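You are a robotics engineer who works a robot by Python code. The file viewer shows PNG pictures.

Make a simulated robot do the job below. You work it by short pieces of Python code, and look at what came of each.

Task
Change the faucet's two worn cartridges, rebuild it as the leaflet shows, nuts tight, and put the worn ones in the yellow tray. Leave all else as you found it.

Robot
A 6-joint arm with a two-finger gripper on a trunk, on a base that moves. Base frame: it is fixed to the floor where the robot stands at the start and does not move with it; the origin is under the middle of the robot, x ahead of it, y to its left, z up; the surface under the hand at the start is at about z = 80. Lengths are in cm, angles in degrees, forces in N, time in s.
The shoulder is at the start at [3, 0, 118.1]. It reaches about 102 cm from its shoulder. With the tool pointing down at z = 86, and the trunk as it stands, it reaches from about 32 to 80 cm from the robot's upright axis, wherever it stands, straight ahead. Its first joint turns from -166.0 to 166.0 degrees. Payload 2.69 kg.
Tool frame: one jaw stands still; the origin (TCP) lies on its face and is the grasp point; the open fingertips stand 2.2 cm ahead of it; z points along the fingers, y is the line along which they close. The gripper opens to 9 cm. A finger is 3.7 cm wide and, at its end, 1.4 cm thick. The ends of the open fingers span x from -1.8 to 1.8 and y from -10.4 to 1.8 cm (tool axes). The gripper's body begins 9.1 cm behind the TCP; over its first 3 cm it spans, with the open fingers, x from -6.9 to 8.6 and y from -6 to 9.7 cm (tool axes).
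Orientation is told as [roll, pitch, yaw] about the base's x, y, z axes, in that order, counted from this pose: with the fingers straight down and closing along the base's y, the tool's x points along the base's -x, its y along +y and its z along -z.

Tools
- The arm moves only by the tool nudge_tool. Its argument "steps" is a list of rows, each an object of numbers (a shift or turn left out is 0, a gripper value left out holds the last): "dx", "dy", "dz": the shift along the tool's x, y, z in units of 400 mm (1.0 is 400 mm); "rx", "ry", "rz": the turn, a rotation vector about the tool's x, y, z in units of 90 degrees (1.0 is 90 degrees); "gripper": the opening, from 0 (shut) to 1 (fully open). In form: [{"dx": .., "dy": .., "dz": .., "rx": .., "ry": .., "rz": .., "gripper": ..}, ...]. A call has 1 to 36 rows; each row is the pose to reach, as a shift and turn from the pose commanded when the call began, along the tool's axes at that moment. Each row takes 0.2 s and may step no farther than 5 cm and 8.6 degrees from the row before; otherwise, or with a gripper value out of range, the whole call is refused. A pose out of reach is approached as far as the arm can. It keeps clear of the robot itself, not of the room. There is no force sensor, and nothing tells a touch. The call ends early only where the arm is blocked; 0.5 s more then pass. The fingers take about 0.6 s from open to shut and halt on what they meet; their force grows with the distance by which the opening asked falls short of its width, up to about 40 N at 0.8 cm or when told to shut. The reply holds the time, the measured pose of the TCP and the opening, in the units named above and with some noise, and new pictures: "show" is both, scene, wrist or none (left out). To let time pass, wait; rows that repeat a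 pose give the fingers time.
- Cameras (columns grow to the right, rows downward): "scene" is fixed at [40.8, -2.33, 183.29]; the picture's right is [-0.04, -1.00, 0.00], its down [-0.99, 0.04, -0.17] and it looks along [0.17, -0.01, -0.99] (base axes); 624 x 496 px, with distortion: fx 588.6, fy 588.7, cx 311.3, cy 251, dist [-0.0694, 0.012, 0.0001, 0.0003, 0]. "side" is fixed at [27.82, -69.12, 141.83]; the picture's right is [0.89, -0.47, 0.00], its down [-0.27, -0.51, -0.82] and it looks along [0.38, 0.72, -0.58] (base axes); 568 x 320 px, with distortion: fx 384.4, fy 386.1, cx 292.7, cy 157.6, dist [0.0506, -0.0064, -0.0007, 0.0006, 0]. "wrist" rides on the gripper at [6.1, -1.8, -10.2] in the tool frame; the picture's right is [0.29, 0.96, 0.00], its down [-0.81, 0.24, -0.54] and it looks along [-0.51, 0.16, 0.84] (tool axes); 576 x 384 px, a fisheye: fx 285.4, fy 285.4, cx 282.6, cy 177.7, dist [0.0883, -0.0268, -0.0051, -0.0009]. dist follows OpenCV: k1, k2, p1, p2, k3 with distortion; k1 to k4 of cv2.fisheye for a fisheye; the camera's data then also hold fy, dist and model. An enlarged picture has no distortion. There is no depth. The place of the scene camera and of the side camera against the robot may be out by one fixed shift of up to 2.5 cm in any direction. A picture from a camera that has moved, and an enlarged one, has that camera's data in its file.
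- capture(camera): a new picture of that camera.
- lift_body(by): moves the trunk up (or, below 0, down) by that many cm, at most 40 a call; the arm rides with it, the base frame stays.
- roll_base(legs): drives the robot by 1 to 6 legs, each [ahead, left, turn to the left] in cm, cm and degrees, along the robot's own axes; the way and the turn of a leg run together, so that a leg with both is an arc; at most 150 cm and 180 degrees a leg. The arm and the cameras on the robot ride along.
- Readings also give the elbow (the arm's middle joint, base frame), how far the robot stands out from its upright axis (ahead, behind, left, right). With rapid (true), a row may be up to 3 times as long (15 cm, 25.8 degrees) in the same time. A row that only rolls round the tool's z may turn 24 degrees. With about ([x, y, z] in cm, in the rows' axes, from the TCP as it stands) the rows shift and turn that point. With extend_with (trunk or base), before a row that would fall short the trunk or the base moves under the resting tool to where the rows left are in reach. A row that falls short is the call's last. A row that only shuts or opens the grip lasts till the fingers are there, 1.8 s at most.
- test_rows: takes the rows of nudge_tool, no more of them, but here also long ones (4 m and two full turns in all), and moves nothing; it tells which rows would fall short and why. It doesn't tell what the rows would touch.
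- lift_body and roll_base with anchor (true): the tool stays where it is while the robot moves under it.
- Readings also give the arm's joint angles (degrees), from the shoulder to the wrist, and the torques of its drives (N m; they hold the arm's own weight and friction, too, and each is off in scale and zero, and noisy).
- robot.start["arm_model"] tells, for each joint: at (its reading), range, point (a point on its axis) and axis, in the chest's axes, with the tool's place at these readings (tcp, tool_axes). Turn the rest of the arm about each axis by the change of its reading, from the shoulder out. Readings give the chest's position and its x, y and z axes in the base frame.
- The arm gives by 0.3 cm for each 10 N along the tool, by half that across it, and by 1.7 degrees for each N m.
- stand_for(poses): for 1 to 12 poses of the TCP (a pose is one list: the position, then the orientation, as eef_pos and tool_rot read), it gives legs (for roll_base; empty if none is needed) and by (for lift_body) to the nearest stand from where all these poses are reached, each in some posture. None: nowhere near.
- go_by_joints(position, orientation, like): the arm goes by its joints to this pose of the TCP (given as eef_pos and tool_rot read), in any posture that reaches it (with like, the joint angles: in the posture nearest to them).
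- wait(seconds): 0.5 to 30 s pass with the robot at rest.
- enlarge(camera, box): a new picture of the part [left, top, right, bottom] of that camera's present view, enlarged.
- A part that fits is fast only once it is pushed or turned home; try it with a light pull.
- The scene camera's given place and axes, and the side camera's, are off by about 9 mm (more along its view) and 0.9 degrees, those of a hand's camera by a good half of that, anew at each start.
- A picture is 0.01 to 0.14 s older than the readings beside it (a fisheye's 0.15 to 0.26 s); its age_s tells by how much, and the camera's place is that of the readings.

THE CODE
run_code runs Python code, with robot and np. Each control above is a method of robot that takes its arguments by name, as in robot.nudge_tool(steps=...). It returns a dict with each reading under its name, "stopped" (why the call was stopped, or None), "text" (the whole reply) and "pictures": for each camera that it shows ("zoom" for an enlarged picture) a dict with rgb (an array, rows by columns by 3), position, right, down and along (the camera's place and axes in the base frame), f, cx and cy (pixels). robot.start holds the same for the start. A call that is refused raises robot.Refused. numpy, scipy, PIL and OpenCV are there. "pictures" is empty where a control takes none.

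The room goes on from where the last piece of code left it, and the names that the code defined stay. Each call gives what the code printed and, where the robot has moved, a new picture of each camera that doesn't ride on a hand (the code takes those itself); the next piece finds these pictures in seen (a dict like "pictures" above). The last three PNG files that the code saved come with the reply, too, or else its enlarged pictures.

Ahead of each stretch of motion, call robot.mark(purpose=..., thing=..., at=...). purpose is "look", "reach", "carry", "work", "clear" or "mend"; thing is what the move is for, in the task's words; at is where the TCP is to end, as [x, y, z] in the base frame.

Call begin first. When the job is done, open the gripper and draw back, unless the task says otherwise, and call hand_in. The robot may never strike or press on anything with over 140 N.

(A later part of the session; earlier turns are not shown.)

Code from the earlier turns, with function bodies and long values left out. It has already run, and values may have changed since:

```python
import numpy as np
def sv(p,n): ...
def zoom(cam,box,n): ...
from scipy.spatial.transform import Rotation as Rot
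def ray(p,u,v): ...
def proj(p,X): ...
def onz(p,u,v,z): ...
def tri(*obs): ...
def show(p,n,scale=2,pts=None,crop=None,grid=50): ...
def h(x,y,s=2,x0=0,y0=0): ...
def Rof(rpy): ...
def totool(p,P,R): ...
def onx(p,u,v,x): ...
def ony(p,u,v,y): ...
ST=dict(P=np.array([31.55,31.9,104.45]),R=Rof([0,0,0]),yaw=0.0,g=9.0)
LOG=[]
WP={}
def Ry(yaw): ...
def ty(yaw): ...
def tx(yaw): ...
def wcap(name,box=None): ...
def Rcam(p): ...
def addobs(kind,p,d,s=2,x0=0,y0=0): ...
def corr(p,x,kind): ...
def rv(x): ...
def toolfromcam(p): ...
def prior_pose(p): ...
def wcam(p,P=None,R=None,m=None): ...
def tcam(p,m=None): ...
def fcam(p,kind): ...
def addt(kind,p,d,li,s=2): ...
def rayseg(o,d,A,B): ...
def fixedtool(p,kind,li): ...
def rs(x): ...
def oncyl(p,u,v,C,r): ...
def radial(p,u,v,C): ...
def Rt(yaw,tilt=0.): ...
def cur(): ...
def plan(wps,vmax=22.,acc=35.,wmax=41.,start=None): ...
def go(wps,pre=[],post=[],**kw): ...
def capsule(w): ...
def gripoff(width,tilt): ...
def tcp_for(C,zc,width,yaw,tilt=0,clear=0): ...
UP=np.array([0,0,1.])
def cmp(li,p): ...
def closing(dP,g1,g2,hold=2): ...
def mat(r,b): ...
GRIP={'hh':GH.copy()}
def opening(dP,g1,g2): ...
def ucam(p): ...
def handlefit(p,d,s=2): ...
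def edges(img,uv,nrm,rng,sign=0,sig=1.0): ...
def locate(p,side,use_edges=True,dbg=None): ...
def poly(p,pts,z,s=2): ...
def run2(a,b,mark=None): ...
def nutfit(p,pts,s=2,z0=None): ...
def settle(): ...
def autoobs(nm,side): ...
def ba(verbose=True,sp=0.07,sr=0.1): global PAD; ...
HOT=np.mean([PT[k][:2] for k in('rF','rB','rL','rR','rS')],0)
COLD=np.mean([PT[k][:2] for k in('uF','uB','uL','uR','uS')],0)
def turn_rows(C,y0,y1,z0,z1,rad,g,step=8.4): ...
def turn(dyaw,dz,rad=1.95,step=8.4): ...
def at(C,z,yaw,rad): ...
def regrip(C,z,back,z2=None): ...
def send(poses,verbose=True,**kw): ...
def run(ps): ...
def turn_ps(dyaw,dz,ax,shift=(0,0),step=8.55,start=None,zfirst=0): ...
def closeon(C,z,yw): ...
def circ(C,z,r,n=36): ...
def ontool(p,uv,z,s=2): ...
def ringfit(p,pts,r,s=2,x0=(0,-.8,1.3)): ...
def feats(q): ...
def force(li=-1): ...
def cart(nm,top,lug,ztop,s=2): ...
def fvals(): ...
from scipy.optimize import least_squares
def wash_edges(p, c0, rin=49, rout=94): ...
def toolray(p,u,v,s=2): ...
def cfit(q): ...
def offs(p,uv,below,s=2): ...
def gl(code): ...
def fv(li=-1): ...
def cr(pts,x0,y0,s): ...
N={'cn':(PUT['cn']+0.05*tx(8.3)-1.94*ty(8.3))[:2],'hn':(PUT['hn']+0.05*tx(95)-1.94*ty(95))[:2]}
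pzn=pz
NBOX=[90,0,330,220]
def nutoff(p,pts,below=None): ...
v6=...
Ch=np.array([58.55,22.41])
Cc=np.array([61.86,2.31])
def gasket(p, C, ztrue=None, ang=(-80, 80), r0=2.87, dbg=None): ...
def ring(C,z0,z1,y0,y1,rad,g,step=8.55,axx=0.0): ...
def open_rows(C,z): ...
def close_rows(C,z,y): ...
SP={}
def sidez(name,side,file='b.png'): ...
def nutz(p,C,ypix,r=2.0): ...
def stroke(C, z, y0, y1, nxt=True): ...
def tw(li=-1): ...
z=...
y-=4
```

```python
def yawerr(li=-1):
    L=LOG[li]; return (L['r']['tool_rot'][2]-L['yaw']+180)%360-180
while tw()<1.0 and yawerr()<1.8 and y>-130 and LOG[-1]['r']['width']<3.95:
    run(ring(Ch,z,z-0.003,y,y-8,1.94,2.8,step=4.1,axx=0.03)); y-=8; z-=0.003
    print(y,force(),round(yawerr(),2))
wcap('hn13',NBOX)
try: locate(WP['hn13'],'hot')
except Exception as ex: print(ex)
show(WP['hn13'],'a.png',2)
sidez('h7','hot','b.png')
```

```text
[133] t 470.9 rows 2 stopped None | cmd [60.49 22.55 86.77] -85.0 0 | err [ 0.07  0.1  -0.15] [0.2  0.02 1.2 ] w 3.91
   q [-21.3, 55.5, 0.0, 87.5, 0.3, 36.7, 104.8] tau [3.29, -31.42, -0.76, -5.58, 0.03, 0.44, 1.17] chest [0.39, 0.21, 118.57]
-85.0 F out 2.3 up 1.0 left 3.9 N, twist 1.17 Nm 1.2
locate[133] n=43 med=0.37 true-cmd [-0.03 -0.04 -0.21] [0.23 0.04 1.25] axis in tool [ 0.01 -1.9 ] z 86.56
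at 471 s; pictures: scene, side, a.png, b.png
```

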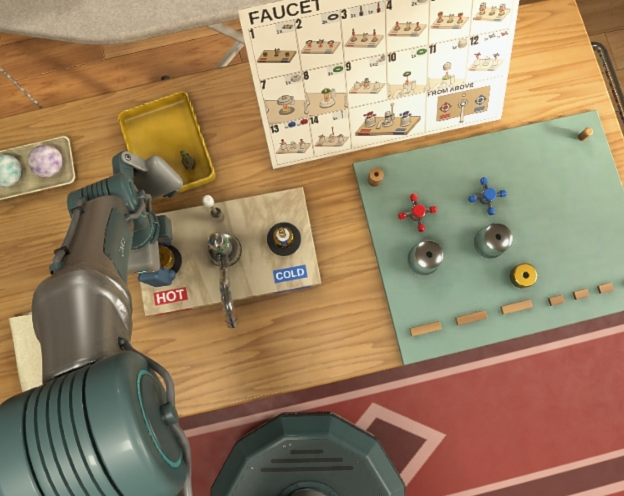

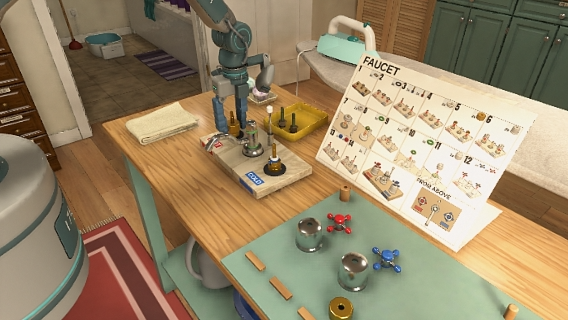

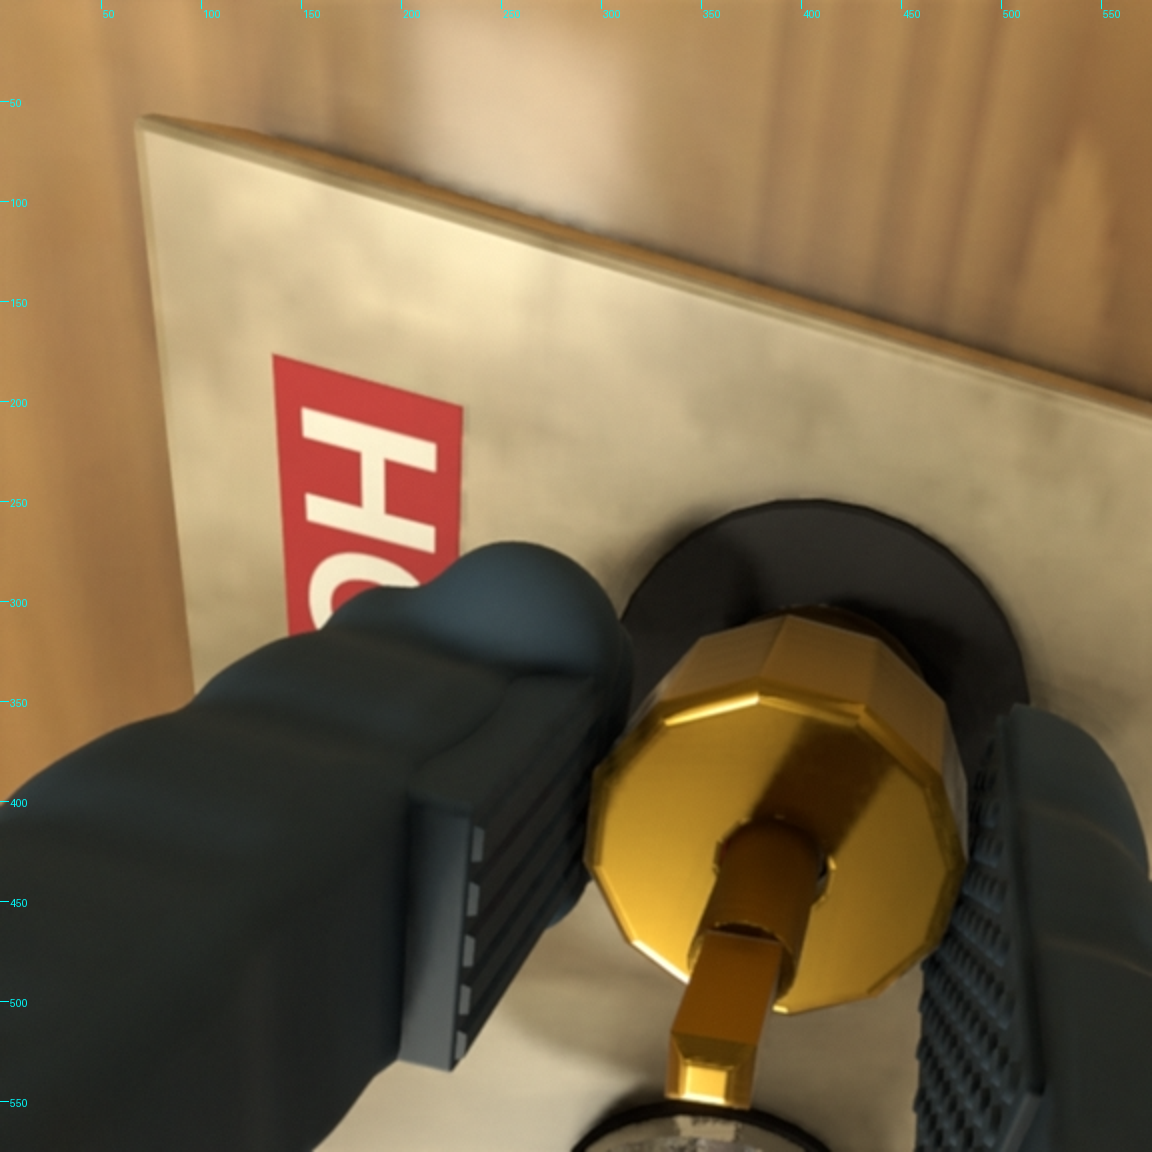

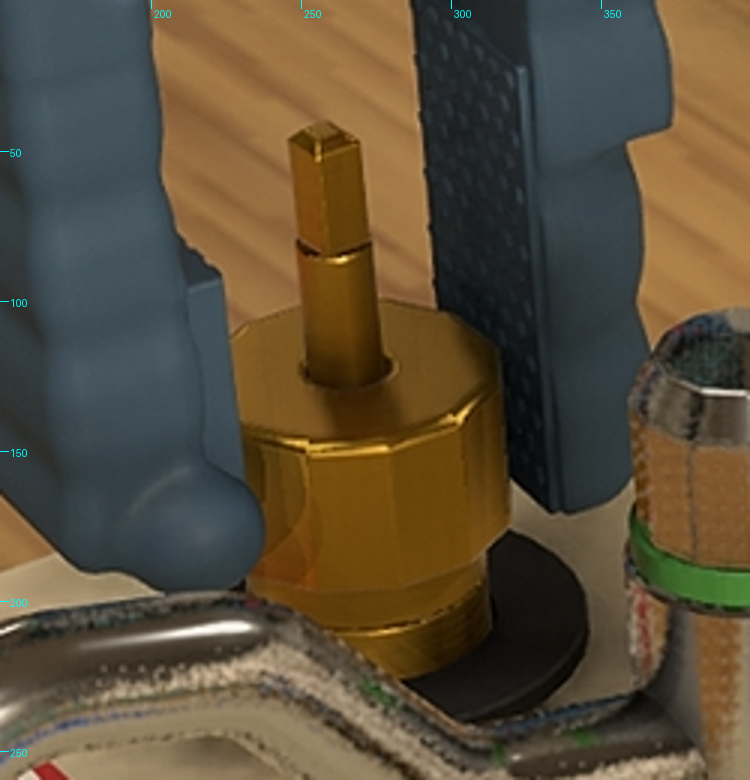

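```python
run(ring(Ch,z,z,y,y-4,1.94,2.8,step=2.1,axx=0.03)+[ring(Ch,z,z,y,y-4,1.94,2.8,step=2.1,axx=0.03)[-1]]); y-=4
print(y,force(),round(yawerr(),2))
wcap('hn14',NBOX)
show(WP['hn14'],'a.png',2)
sidez('h8','hot','b.png')
```

```text
[134] t 471.7 rows 3 stopped None | cmd [60.49 22.41 86.77] -89.0 0 | err [ 0.19  0.01 -0.08] [0.19 0.21 1.3 ] w 3.95
   q [-21.2, 55.6, 0.0, 87.4, 0.2, 37.0, 108.8] tau [2.75, -31.38, -0.89, -4.6, 0.43, 0.65, 1.16] chest [0.58, 0.1, 118.58]
-89.0 F out 3.4 up 1.3 left 3.0 N, twist 1.16 Nm 1.3
at 472 s; pictures: scene, side, a.png, b.png
```

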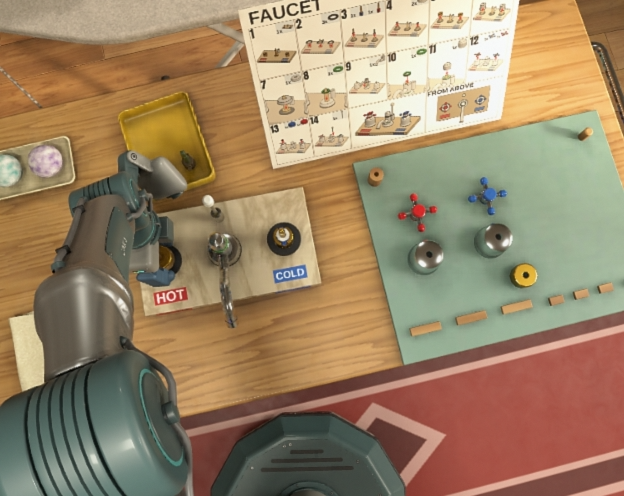

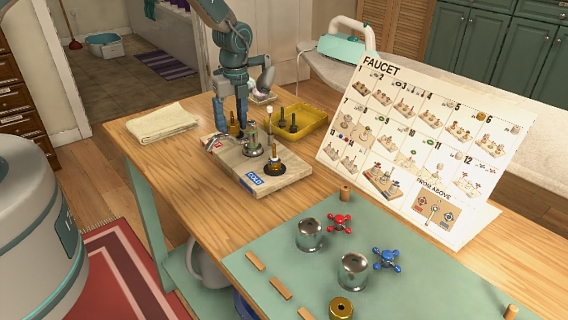

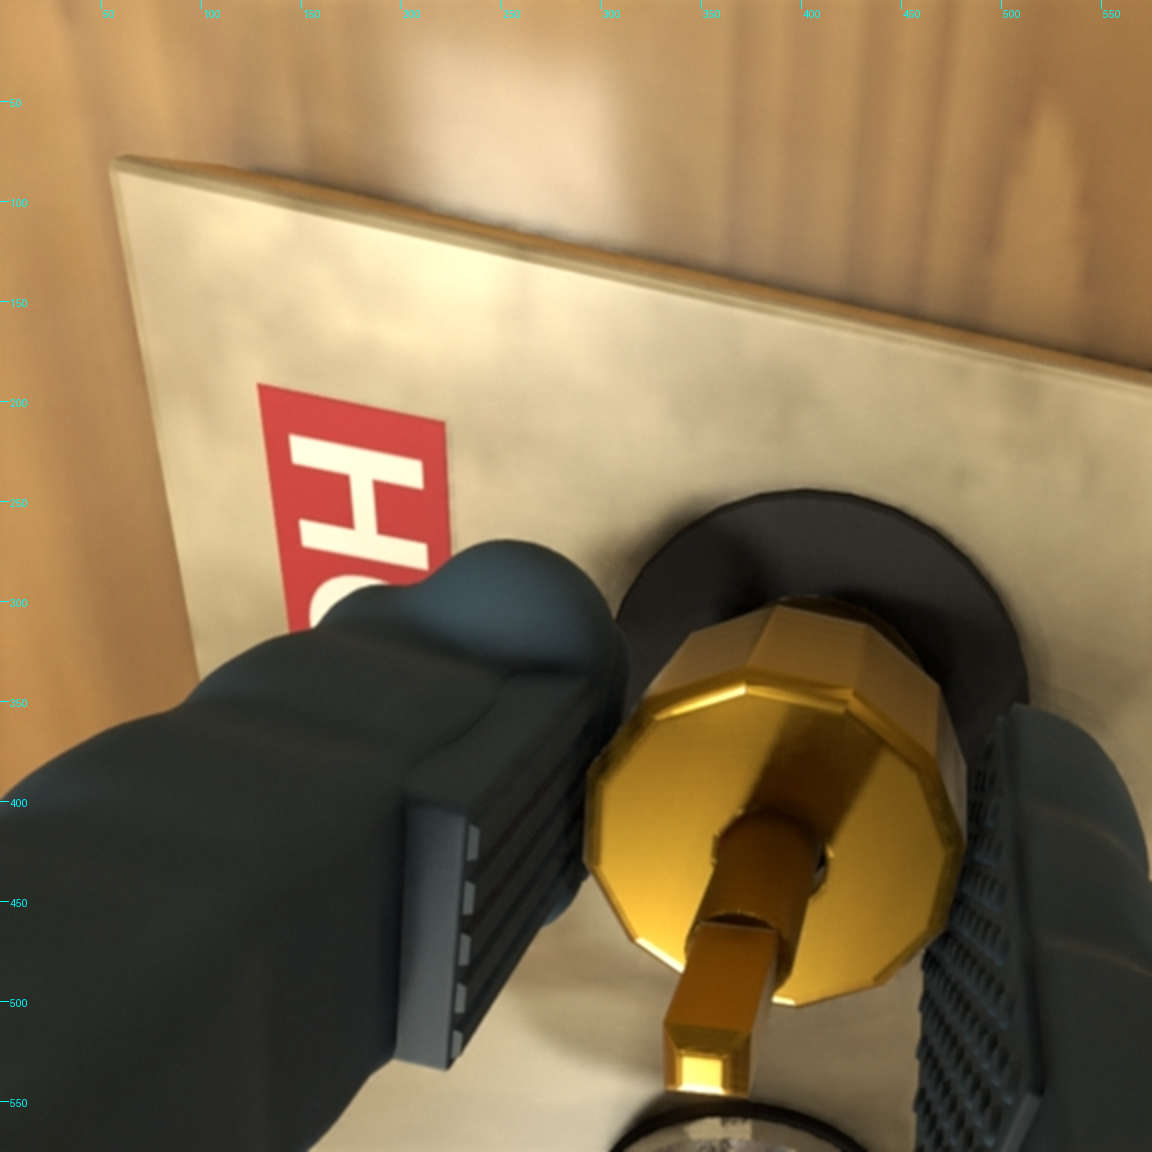

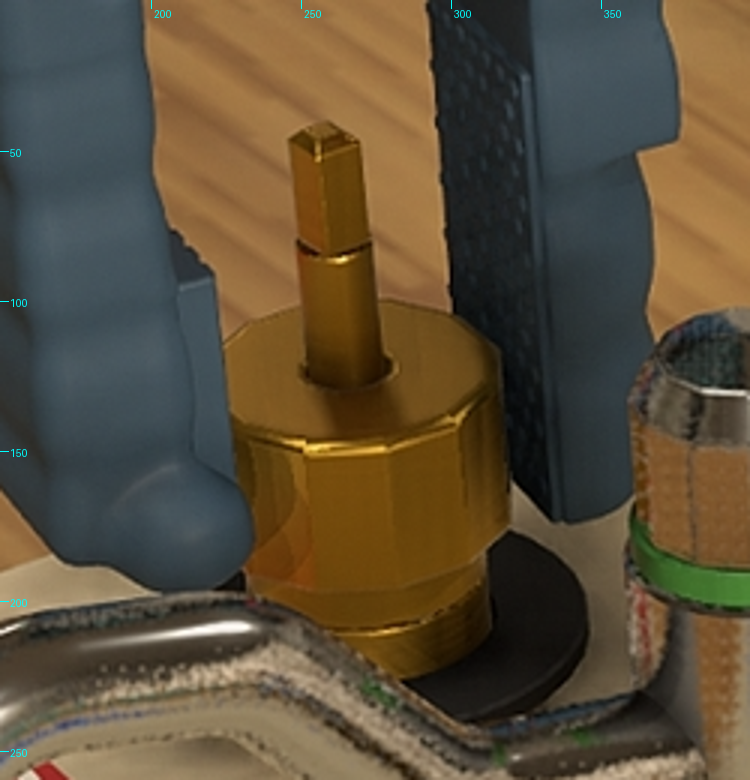

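```python
print('bottom',nutz(SP['h8'],HOT,593),'side top',nutz(SP['h8'],HOT,457))
c=fcam(pzn,'scene')
bar=[onz(c,u/2,v/2,81.35)[:2] for u,v in [(645,855),(1043,762),(1073,866),(675,960)]]
print(np.round(bar,2))
yn=39.2
G=np.r_[N['cn'],83.25]+2.42*ty(yn)
corners=[G+a*tx(yn)+b*ty(yn) for a in (-1.85,1.85) for b in (0,1.8)]
print(np.round(corners,2))
y=ST['yaw']
robot.mark(purpose='clear',thing='nut',at=[61.0,22.45,95.0])
o=open_rows(Ch,86.85)
top=o[-1][0].copy(); top[2]=96.8
ps=plan([dict(p=top,yaw=y,tilt=0,g=5.0,r=2.5),dict(p=np.r_[57.5,2.0,96.8],yaw=-46,tilt=0,g=5.0,r=5),dict(p=np.r_[G[:2],92.0],yaw=yn,tilt=0,g=5.0,r=3.0),dict(p=np.r_[G[:2],86.0],yaw=yn,tilt=0,g=5.0,r=0.3),dict(p=G,yaw=yn,tilt=0,g=5.0,v=7)],start=o[-1])
for q in ps: print(np.round(q[0],2),round(q[1],1))
```

```text
bottom 84.364 side top 86.421
[[ 49.71 -34.06]
 [ 50.73 -39.06]
 [ 49.45 -39.31]
 [ 48.41 -34.33]]
[[ 54.65 -35.01  83.25]
 [ 53.51 -33.62  83.25]
 [ 51.78 -37.35  83.25]
 [ 50.64 -35.96  83.25]]
[60.97 22.45 87.52] -89.0
[60.97 22.45 89.55] -89.0
[60.97 22.45 92.92] -89.0
[60.75 21.16 96.66] -86.3
[60.1  17.33 96.8 ] -78.2
[59.45 13.5  96.8 ] -70.2
[58.8   9.67 96.8 ] -62.1
[58.15  5.84 96.8 ] -54.1
[57.57  2.07 96.67] -46.0
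[57.1  -1.6  96.35] -38.0
[56.69 -5.21 95.89] -29.9
[56.29 -8.81 95.44] -21.9
[ 55.88 -12.42  94.99] -13.8
[ 55.48 -16.03  94.53] -5.8
[ 55.07 -19.64  94.08] 2.3
[ 54.67 -23.25  93.63] 10.3
[ 54.26 -26.85  93.17] 18.4
[ 53.86 -30.46  92.72] 26.4
[ 53.45 -34.07  92.25] 34.5
[ 53.22 -36.17  89.41] 39.2
[ 53.21 -36.18  86.79] 39.2
[ 53.21 -36.18  85.3 ] 39.2
[ 53.21 -36.18  83.92] 39.2
[ 53.21 -36.18  83.25] 39.2
at 472 s; pictures: none, as the robot has not moved
```

```python
k=3
ps2=ps+[ps[-1]]*2
run2(o+ps2[:k],ps2[k:],dict(purpose='reach',thing='nut',at=[float(x) for x in np.round(G,2)]))
print(force())
wcap('cn20',NBOX)
show(WP['cn20'],'a.png',2)
pz=robot.enlarge(camera='scene',box=[135,232,190,287])['pictures']['zoom']; show(pz,'b.png',2); SP['htop']=pz
```

```text
[135] t 478.4 rows 29 stopped None | cmd [ 53.21 -36.18  83.25] 39.2 0.0 | err [-0.06 -0.09 -0.16] [-0.14  0.01 -0.3 ] w 4.96
   q [35.9, 59.7, 0.0, 85.8, -0.2, 34.3, -74.6] tau [0.62, -33.55, -0.78, -6.47, -0.11, -0.22, 0.03] chest [0.32, -0.3, 118.56]
F out -0.2 up 0.5 left -0.3 N, twist 0.03 Nm
at 478 s; pictures: scene, side, a.png, b.png
```

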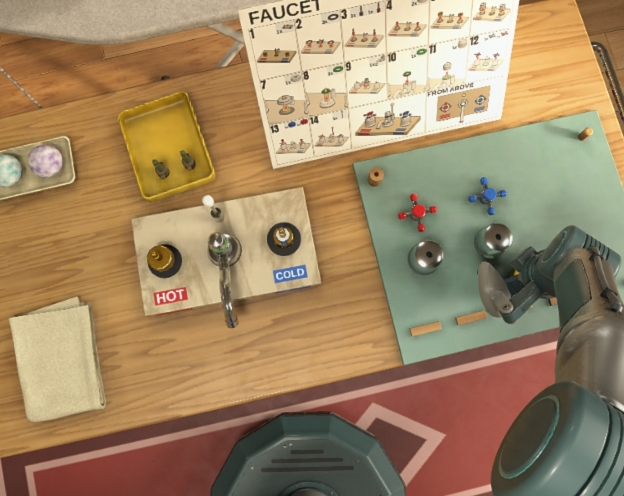

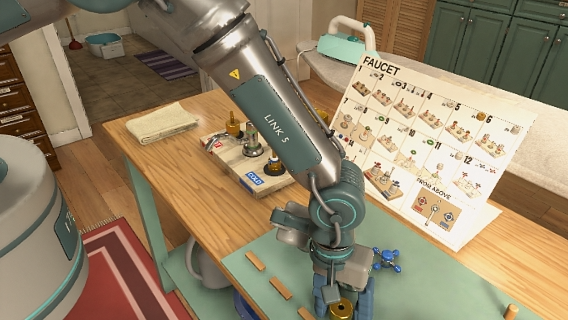

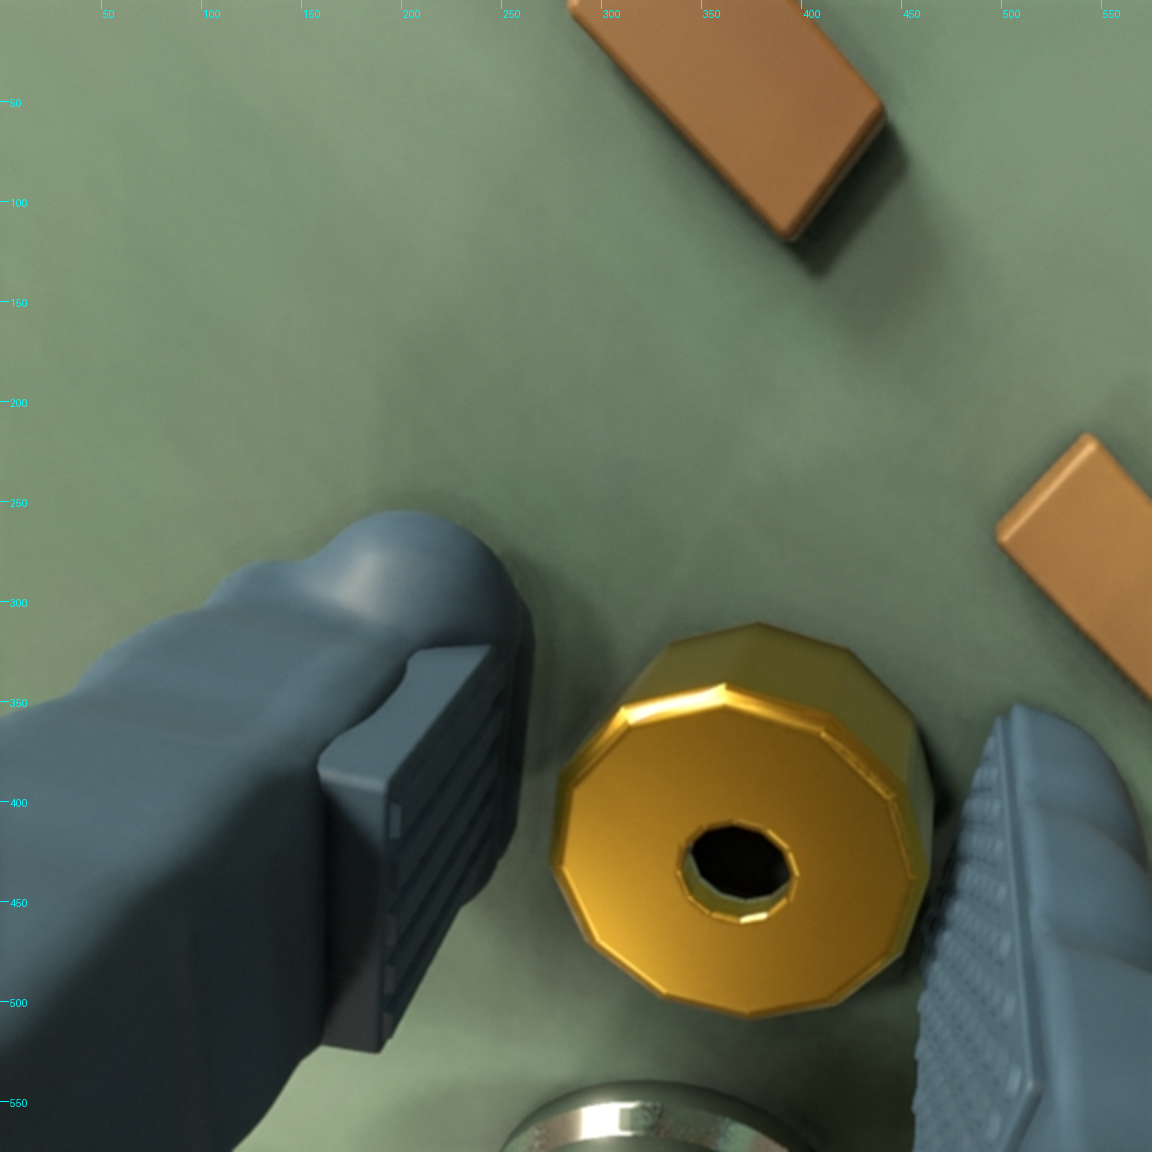

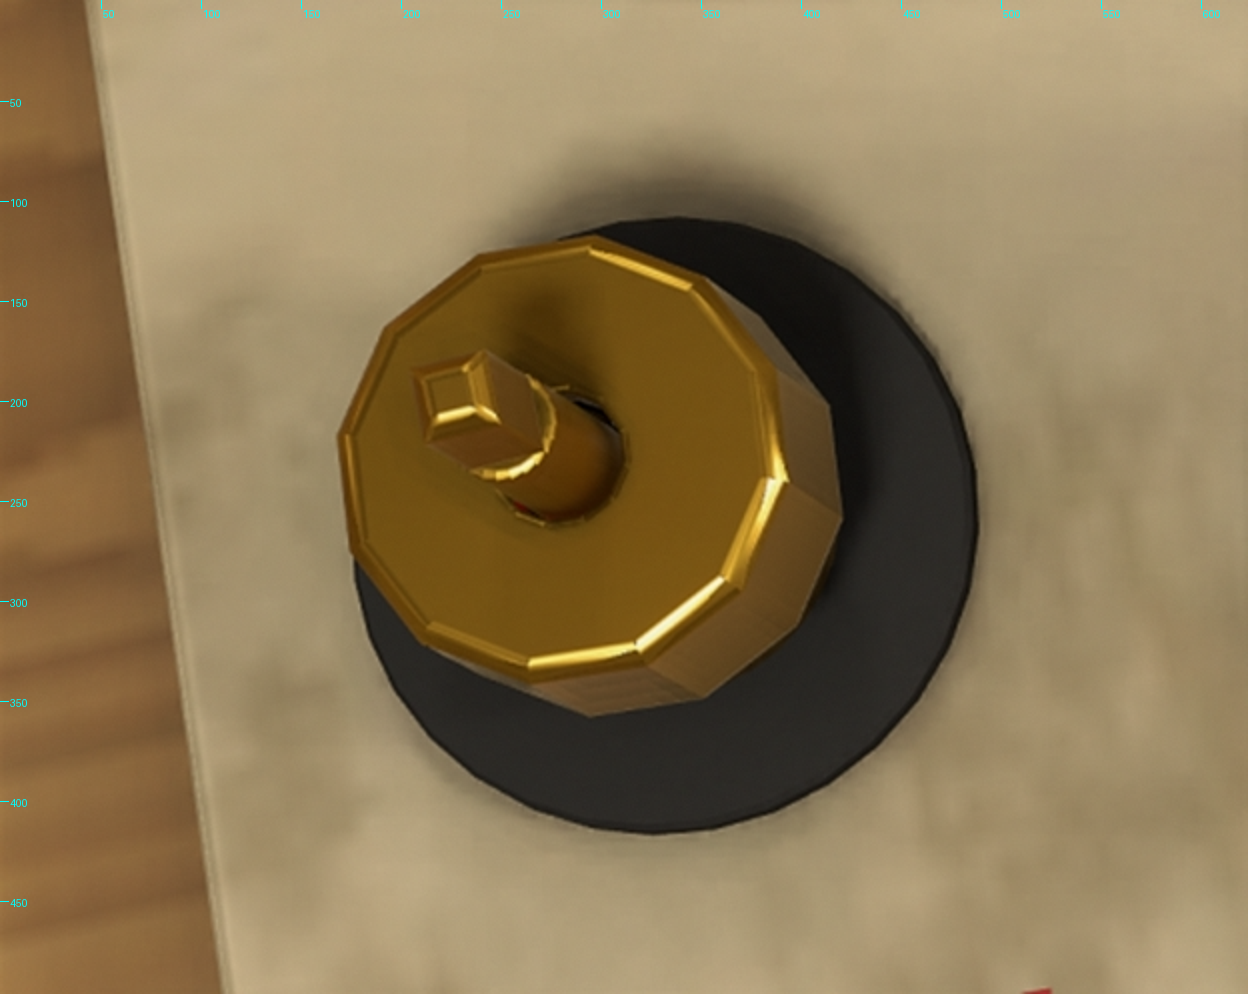

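```python
v20=[(724,683),(830,713),(903,789),(929,881),(903,958),(838,1007),(751,1021),(662,999),(588,943),(549,860),(559,772),(622,706)]
cc_,b_,a_=nutoff(WP['cn20'],v20)
yn=ST['yaw']
dP=(cc_[0]-0.02)*0.7*tx(yn)+(cc_[1]+1.97)*ty(yn)+np.array([0,0,-0.03])
print(dP)
run(closing(dP,4.2,2.8))
GRIP['cn_b']=ST['P'].copy()
wcap('cn21',NBOX)
show(WP['cn21'],'a.png',2)
```

```text
nut centre [-0.17 -2.28] r 2.03 below 0.04 flat err 0.5
[ 0.3  -0.16 -0.03]
[136] t 480.2 rows 5 stopped None | cmd [ 53.51 -36.34  83.22] 39.2 0.0 | err [ 0.06 -0.11 -0.21] [-0.05  0.22 -0.  ] w 3.9
   q [35.7, 60.1, 0.0, 84.7, -0.2, 35.2, -74.8] tau [0.72, -33.13, -0.69, -6.53, 0.07, 0.0, 0.04] chest [0.33, -0.32, 118.56]
at 480 s; pictures: scene, side, a.png
```

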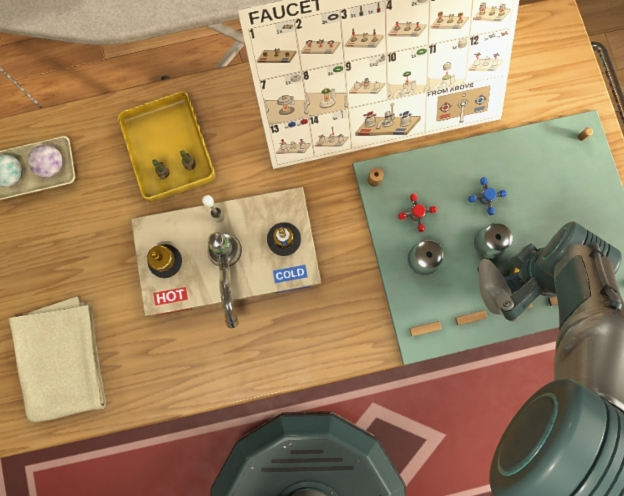

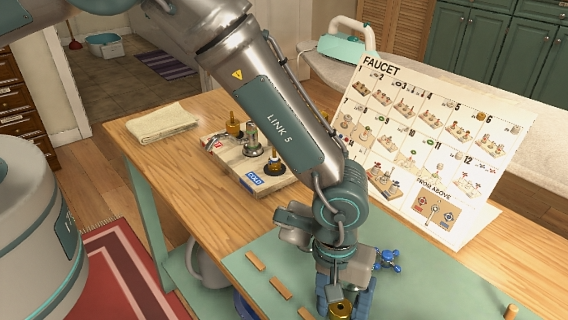

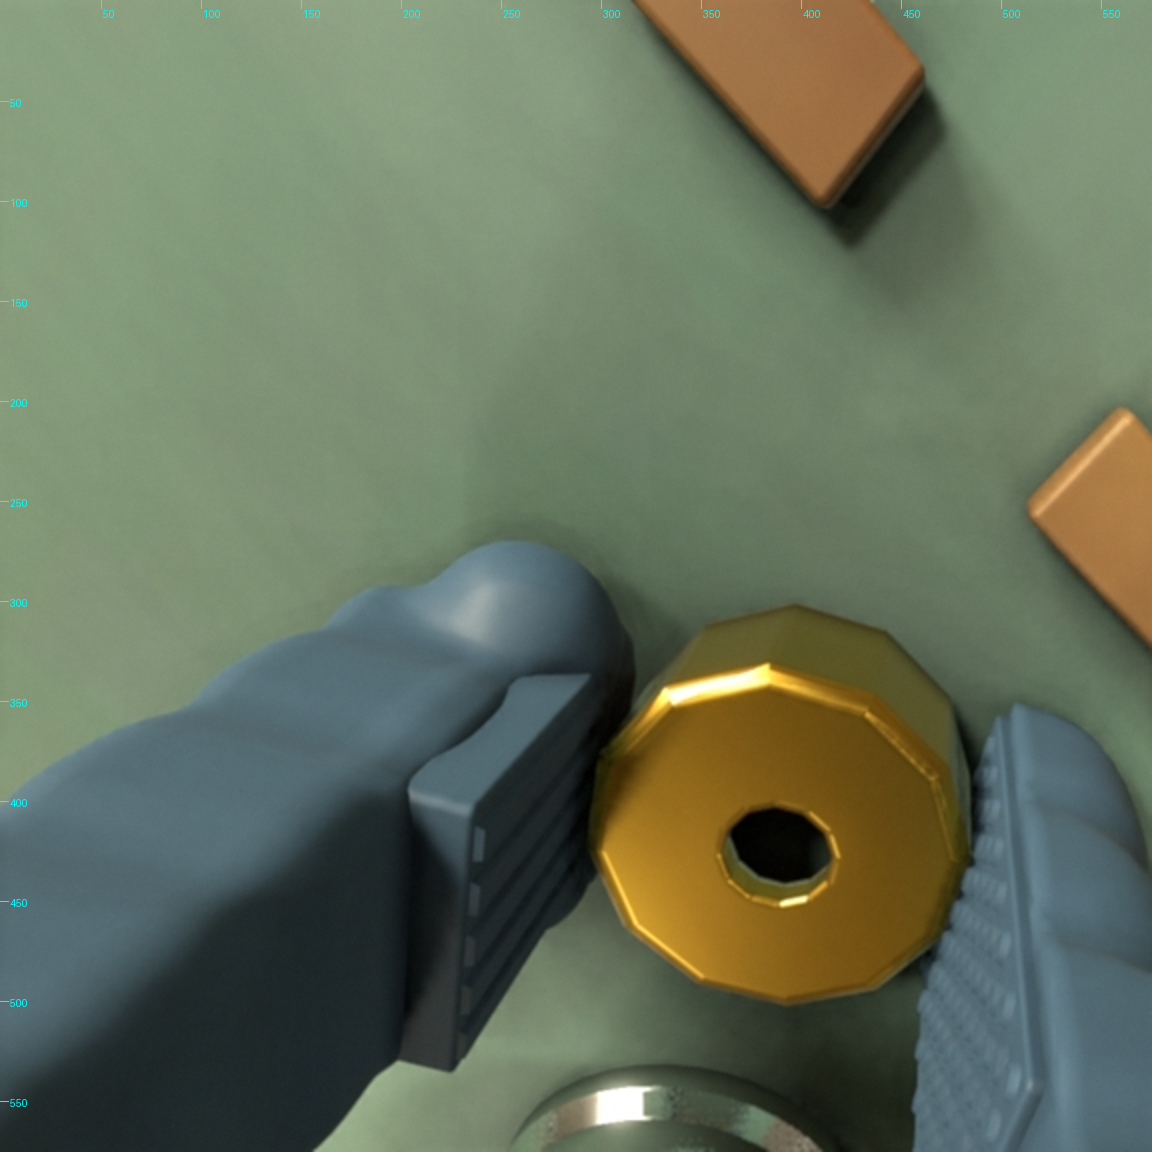

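```python
v21=[(768,663),(876,695),(947,769),(971,860),(944,939),(878,989),(790,1006),(701,984),(628,927),(590,838),(601,752),(665,688)]
nc,nb_,_=nutoff(WP['cn21'],v21)
Y0=165.0
H=np.r_[61.86,2.33,91.0]-nc[0]*tx(Y0)-nc[1]*ty(Y0)
print(H)
P=ST['P'].copy()
wps=[dict(p=np.r_[P[:2],92.0],yaw=ST['yaw']+15,tilt=0,g=2.8,r=3.0),dict(p=np.r_[H[:2],95.0],yaw=Y0,tilt=0,g=2.8,r=2.0),dict(p=H,yaw=Y0,tilt=0,g=2.8,v=9)]
ps=plan(wps)
for q in ps: print(np.round(q[0],2),round(q[1],1))
print(send(ps,test=True)['text'])
robot.mark(purpose='carry',thing='nut',at=[float(H[0]),float(H[1]),87.4])
run(ps+[ps[-1]]*3)
print(force())
wcap('cn22',NBOX)
gasket(WP['cn22'],COLD)
show(WP['cn22'],'a.png',2)
```

```text
nut centre [ 0.12 -1.91] r 2.03 below 0.12 flat err 0.1
[61.25  0.52 91.  ]
[ 53.51 -36.34  83.89] 40.3
[ 53.51 -36.34  85.88] 43.7
[ 53.51 -36.34  89.21] 49.4
[ 53.75 -35.21  91.95] 57.4
[ 54.29 -32.63  92.3 ] 65.4
[ 54.85 -29.97  92.52] 73.4
[ 55.41 -27.31  92.74] 81.4
[ 55.97 -24.65  92.95] 89.3
[ 56.53 -21.99  93.17] 97.3
[ 57.08 -19.33  93.38] 105.3
[ 57.64 -16.67  93.6 ] 113.3
[ 58.2  -14.01  93.82] 121.3
[ 58.76 -11.35  94.03] 129.3
[59.32 -8.69 94.25] 137.3
[59.87 -6.03 94.47] 145.3
[60.42 -3.4  94.68] 153.2
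[60.85 -1.39 94.84] 159.3
[61.11 -0.15 94.8 ] 163.0
[61.24  0.51 93.35] 165.0
[61.25  0.52 91.67] 165.0
[61.25  0.52 91.  ] 165.0
every row is in reach
[137] t 485.7 rows 24 stopped None | cmd [61.25  0.52 91.  ] 165.0 0.0 | err [ 0.01 -0.01 -0.28] [ 0.04 -0.22  0.  ] w 3.9
   q [-0.5, 47.9, 0.0, 96.4, 0.1, 35.4, -164.5] tau [1.07, -30.72, -0.6, -7.37, 0.09, -0.12, -0.06] chest [0.45, 0.11, 118.64]
F out -0.1 up -0.9 left 0.4 N, twist -0.06 Nm
gasket n 36 axis [ 0.18 -1.75] r 2.862
at 486 s; pictures: scene, side, a.png
```

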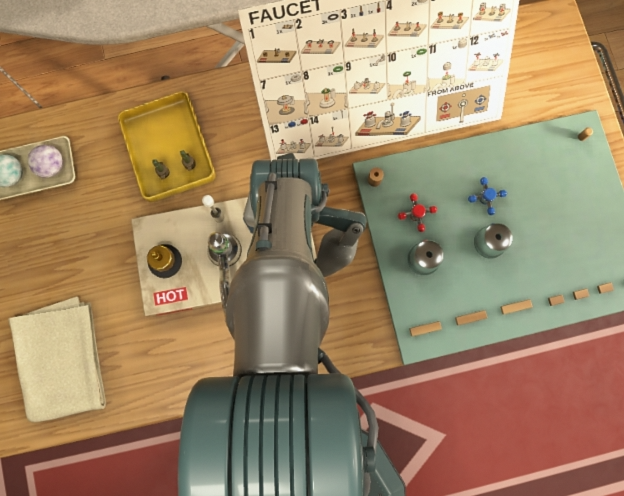

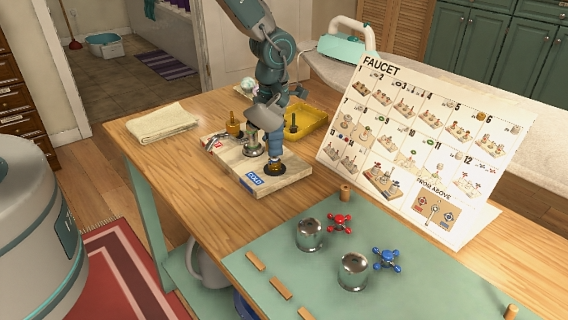

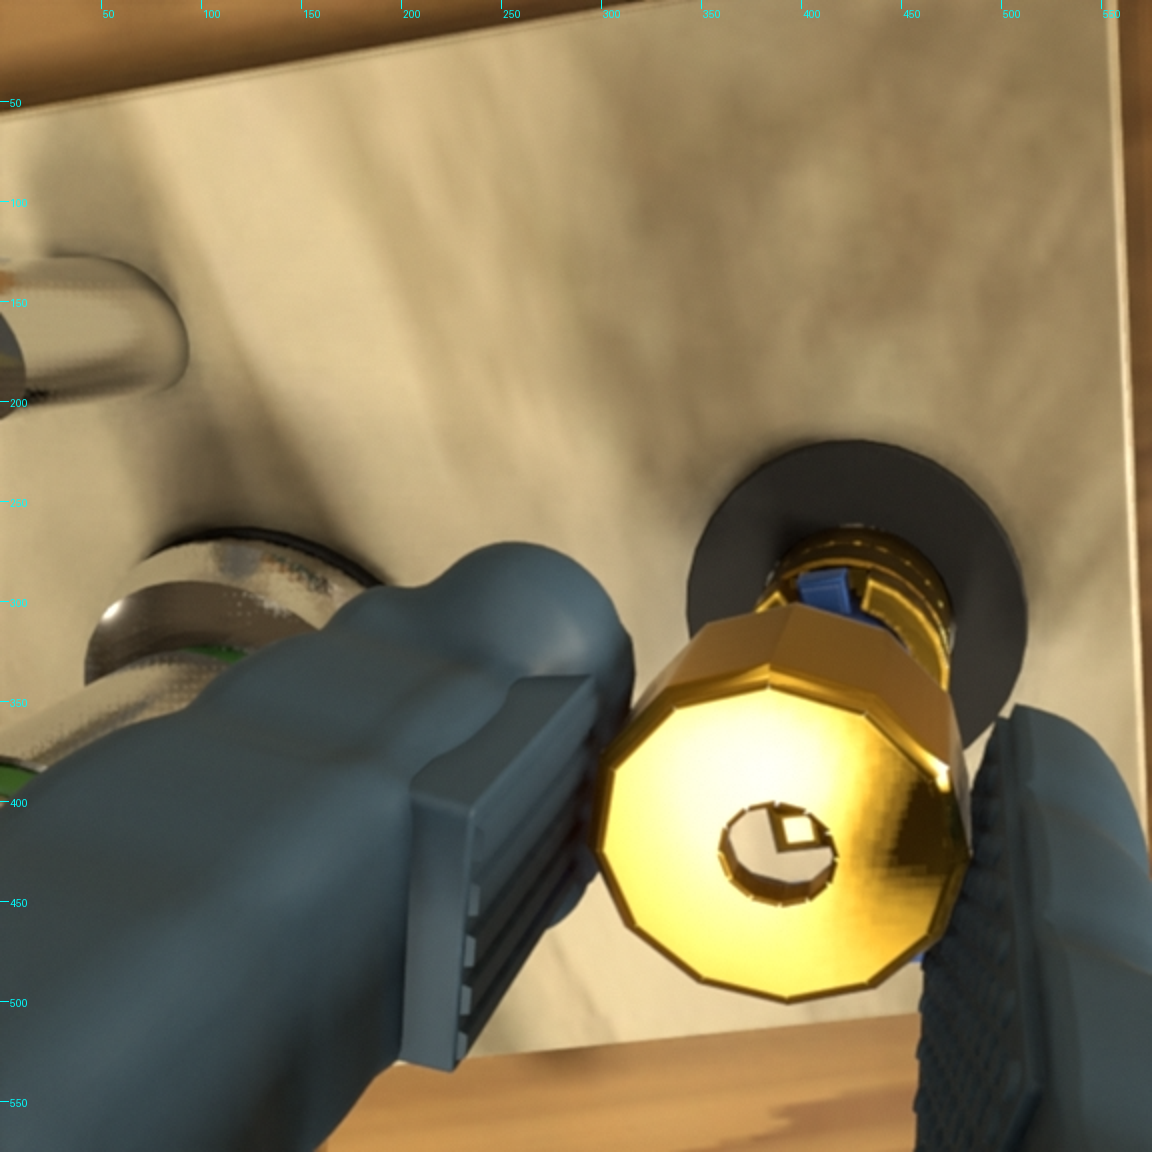

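```python
print('tip',offs(WP['cn22'],[(798,830)],90.85-90.06))
ax=(0.07,-1.92)
A=ST['P']+0.07*ty(Y0)
B=np.r_[Cc,0]-ax[0]*tx(Y0)-ax[1]*ty(Y0)
print(A,B)
run([(np.r_[A[:2],z],Y0,0,2.8) for z in (90.9,90.7,90.45,90.15,89.8,89.5)])
print(force()); f=fv()
if f[1]<4:
    M=(A+B)/2
    run([(np.r_[A[:2],z],Y0,0,2.8) for z in (89.1,88.75,88.4)]+[(np.r_[M[:2],z],Y0,0,2.8) for z in (88.05,87.75,87.5,87.3,87.2,87.2)])
    print(force())
wcap('cn23',NBOX)
gasket(WP['cn23'],COLD,ang=(-70,70))
show(WP['cn23'],'a.png',2)
sidez('c0','cold')
```

```text
tip [[ 0.06 -1.8 ]]
[61.23  0.45 91.  ] [61.3   0.47  0.  ]
[138] t 487.3 rows 6 stopped None | cmd [61.23  0.45 89.5 ] 165.0 0 | err [ 0.04 -0.15 -0.15] [ 0.04 -0.22  0.  ] w 3.9
   q [-0.3, 49.3, 0.0, 96.1, 0.1, 34.1, -164.7] tau [0.8, -31.67, -1.02, -7.58, -0.03, 0.02, -0.01] chest [0.46, 0.11, 118.64]
F out 0.3 up -2.6 left 0.0 N, twist -0.01 Nm
[139] t 489.2 rows 9 stopped None | cmd [61.26  0.46 87.2 ] 165.0 0 | err [ 0.23 -0.09 -0.18] [0.03 0.1  0.1 ] w 3.9
   q [-0.4, 52.1, 0.0, 95.2, 0.2, 32.7, -164.8] tau [1.61, -30.69, -0.87, -5.68, -0.17, 0.01, 0.02] chest [0.47, 0.14, 118.62]
F out 0.7 up 1.0 left 1.3 N, twist 0.02 Nm
gasket n 26 axis [ 0.1  -1.93] r 2.853
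at 489 s; pictures: scene, side, a.png, b.png
```

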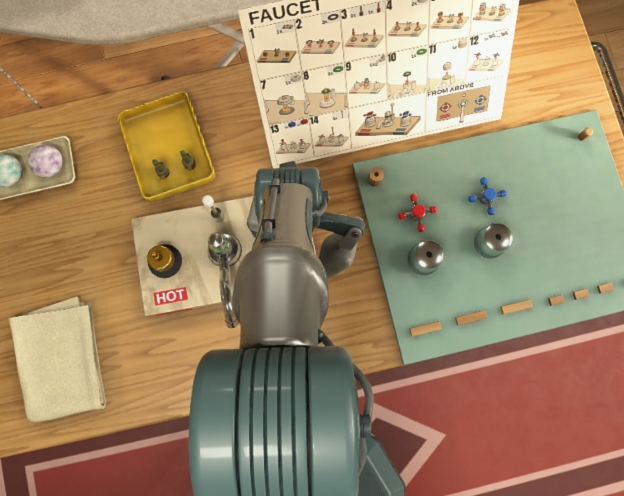

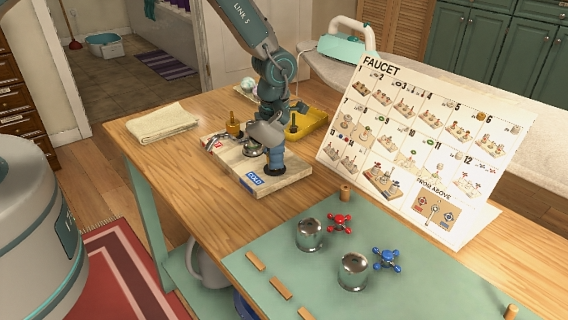

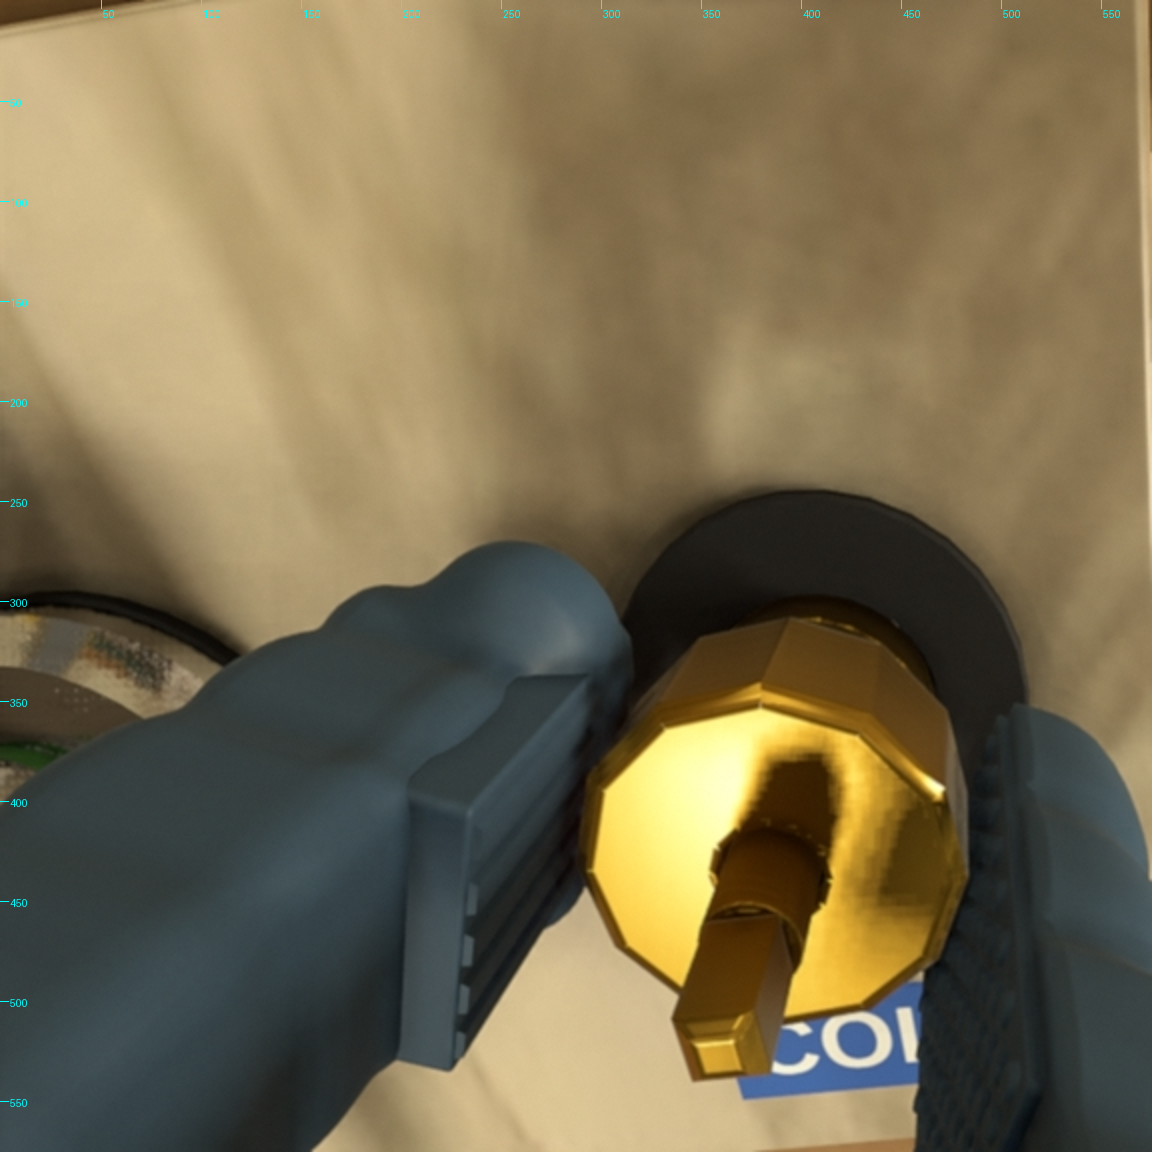

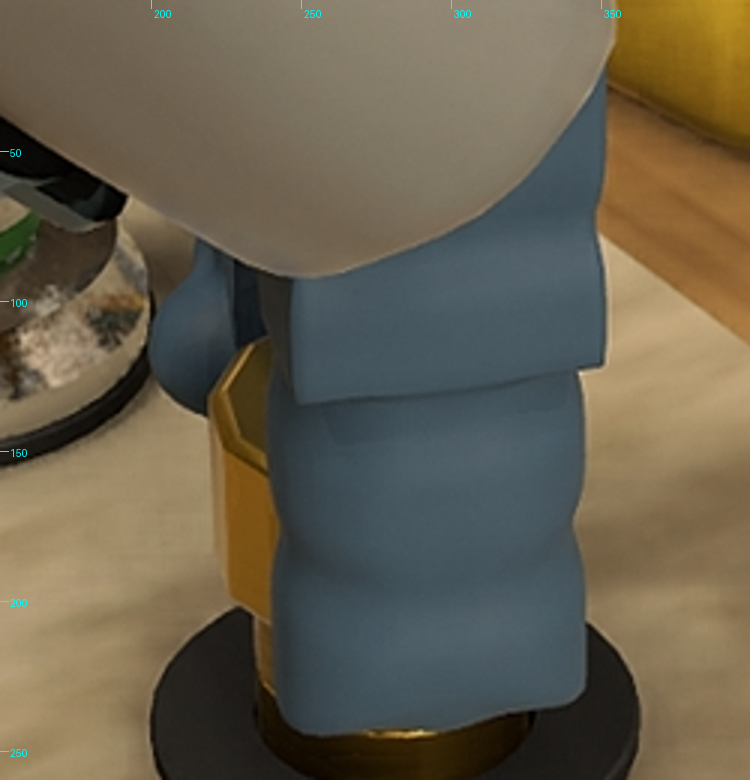

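```python
v23=[(762,682),(869,714),(942,790),(968,880),(939,959),(872,1008),(617,946),(578,859),(590,771),(657,707)]
nutoff(WP['cn23'],v23)
def nut6(p,top,bot):
    # full pose of the nut in hand axes from top and bottom corner pixels
    P=np.array(p['cP']); cam=wcam(p,P,np.array(p['cR'])); yw_=LOG[p['li']]['yaw']
    B_=np.array([tx(yw_),ty(yw_),-UP]).T
    def model(x):
        a=np.radians(np.arange(12)*30+15)
        L_=np.vstack([np.c_[2.03*np.cos(a),2.03*np.sin(a),np.zeros(12)],np.c_[2.03*np.cos(a),2.03*np.sin(a),np.full(12,2.07)]])
        Q=L_@Rot.from_rotvec(np.radians(x[3:])).as_matrix().T+x[:3]
        return proj(cam,P+Q@B_.T)*2
    def res(x):
        m=model(x); out=[]
        for pts_,mm in ((top,m[:12]),(bot,m[12:])):
            for u in pts_:
                i=np.argmin(((mm-u)**2).sum(1)); out+=list(mm[i]-u)
        return out
    s=least_squares(res,[0,-1.92,0.2,0,0,0]); print(np.round(s.x,2),'rms',round(np.sqrt(np.mean(s.fun**2)),2)); return s.x
nut6(WP['cn23'],v23,[(790,616),(700,635),(881,643),(947,706)])
nut6(WP['cn21'],v21,[(795,603),(706,623),(886,631),(951,694)])
nut6(WP['hn6'],v6,[(795,605),(706,626),(885,632),(949,695)])
from PIL import Image
Image.fromarray(np.hstack([WP['cn22']['rgb'][220:560,260:540],WP['cn23']['rgb'][220:560,260:540],WP['hn9']['rgb'][220:560,260:540]])).resize((1680,680),Image.BICUBIC).save('a.png')
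```

```text
nut centre [ 0.02 -1.94] r 2.03 below -0.13 flat err 0.4
[ 0.04 -1.94 -0.15 -0.13  0.88  0.17] rms 1.67
[ 0.13 -1.92  0.12 -0.48  0.   -0.24] rms 1.9
[ 0.06 -1.93  0.24 -0.01  0.34 -0.02] rms 1.53
at 489 s; pictures: a.png
```

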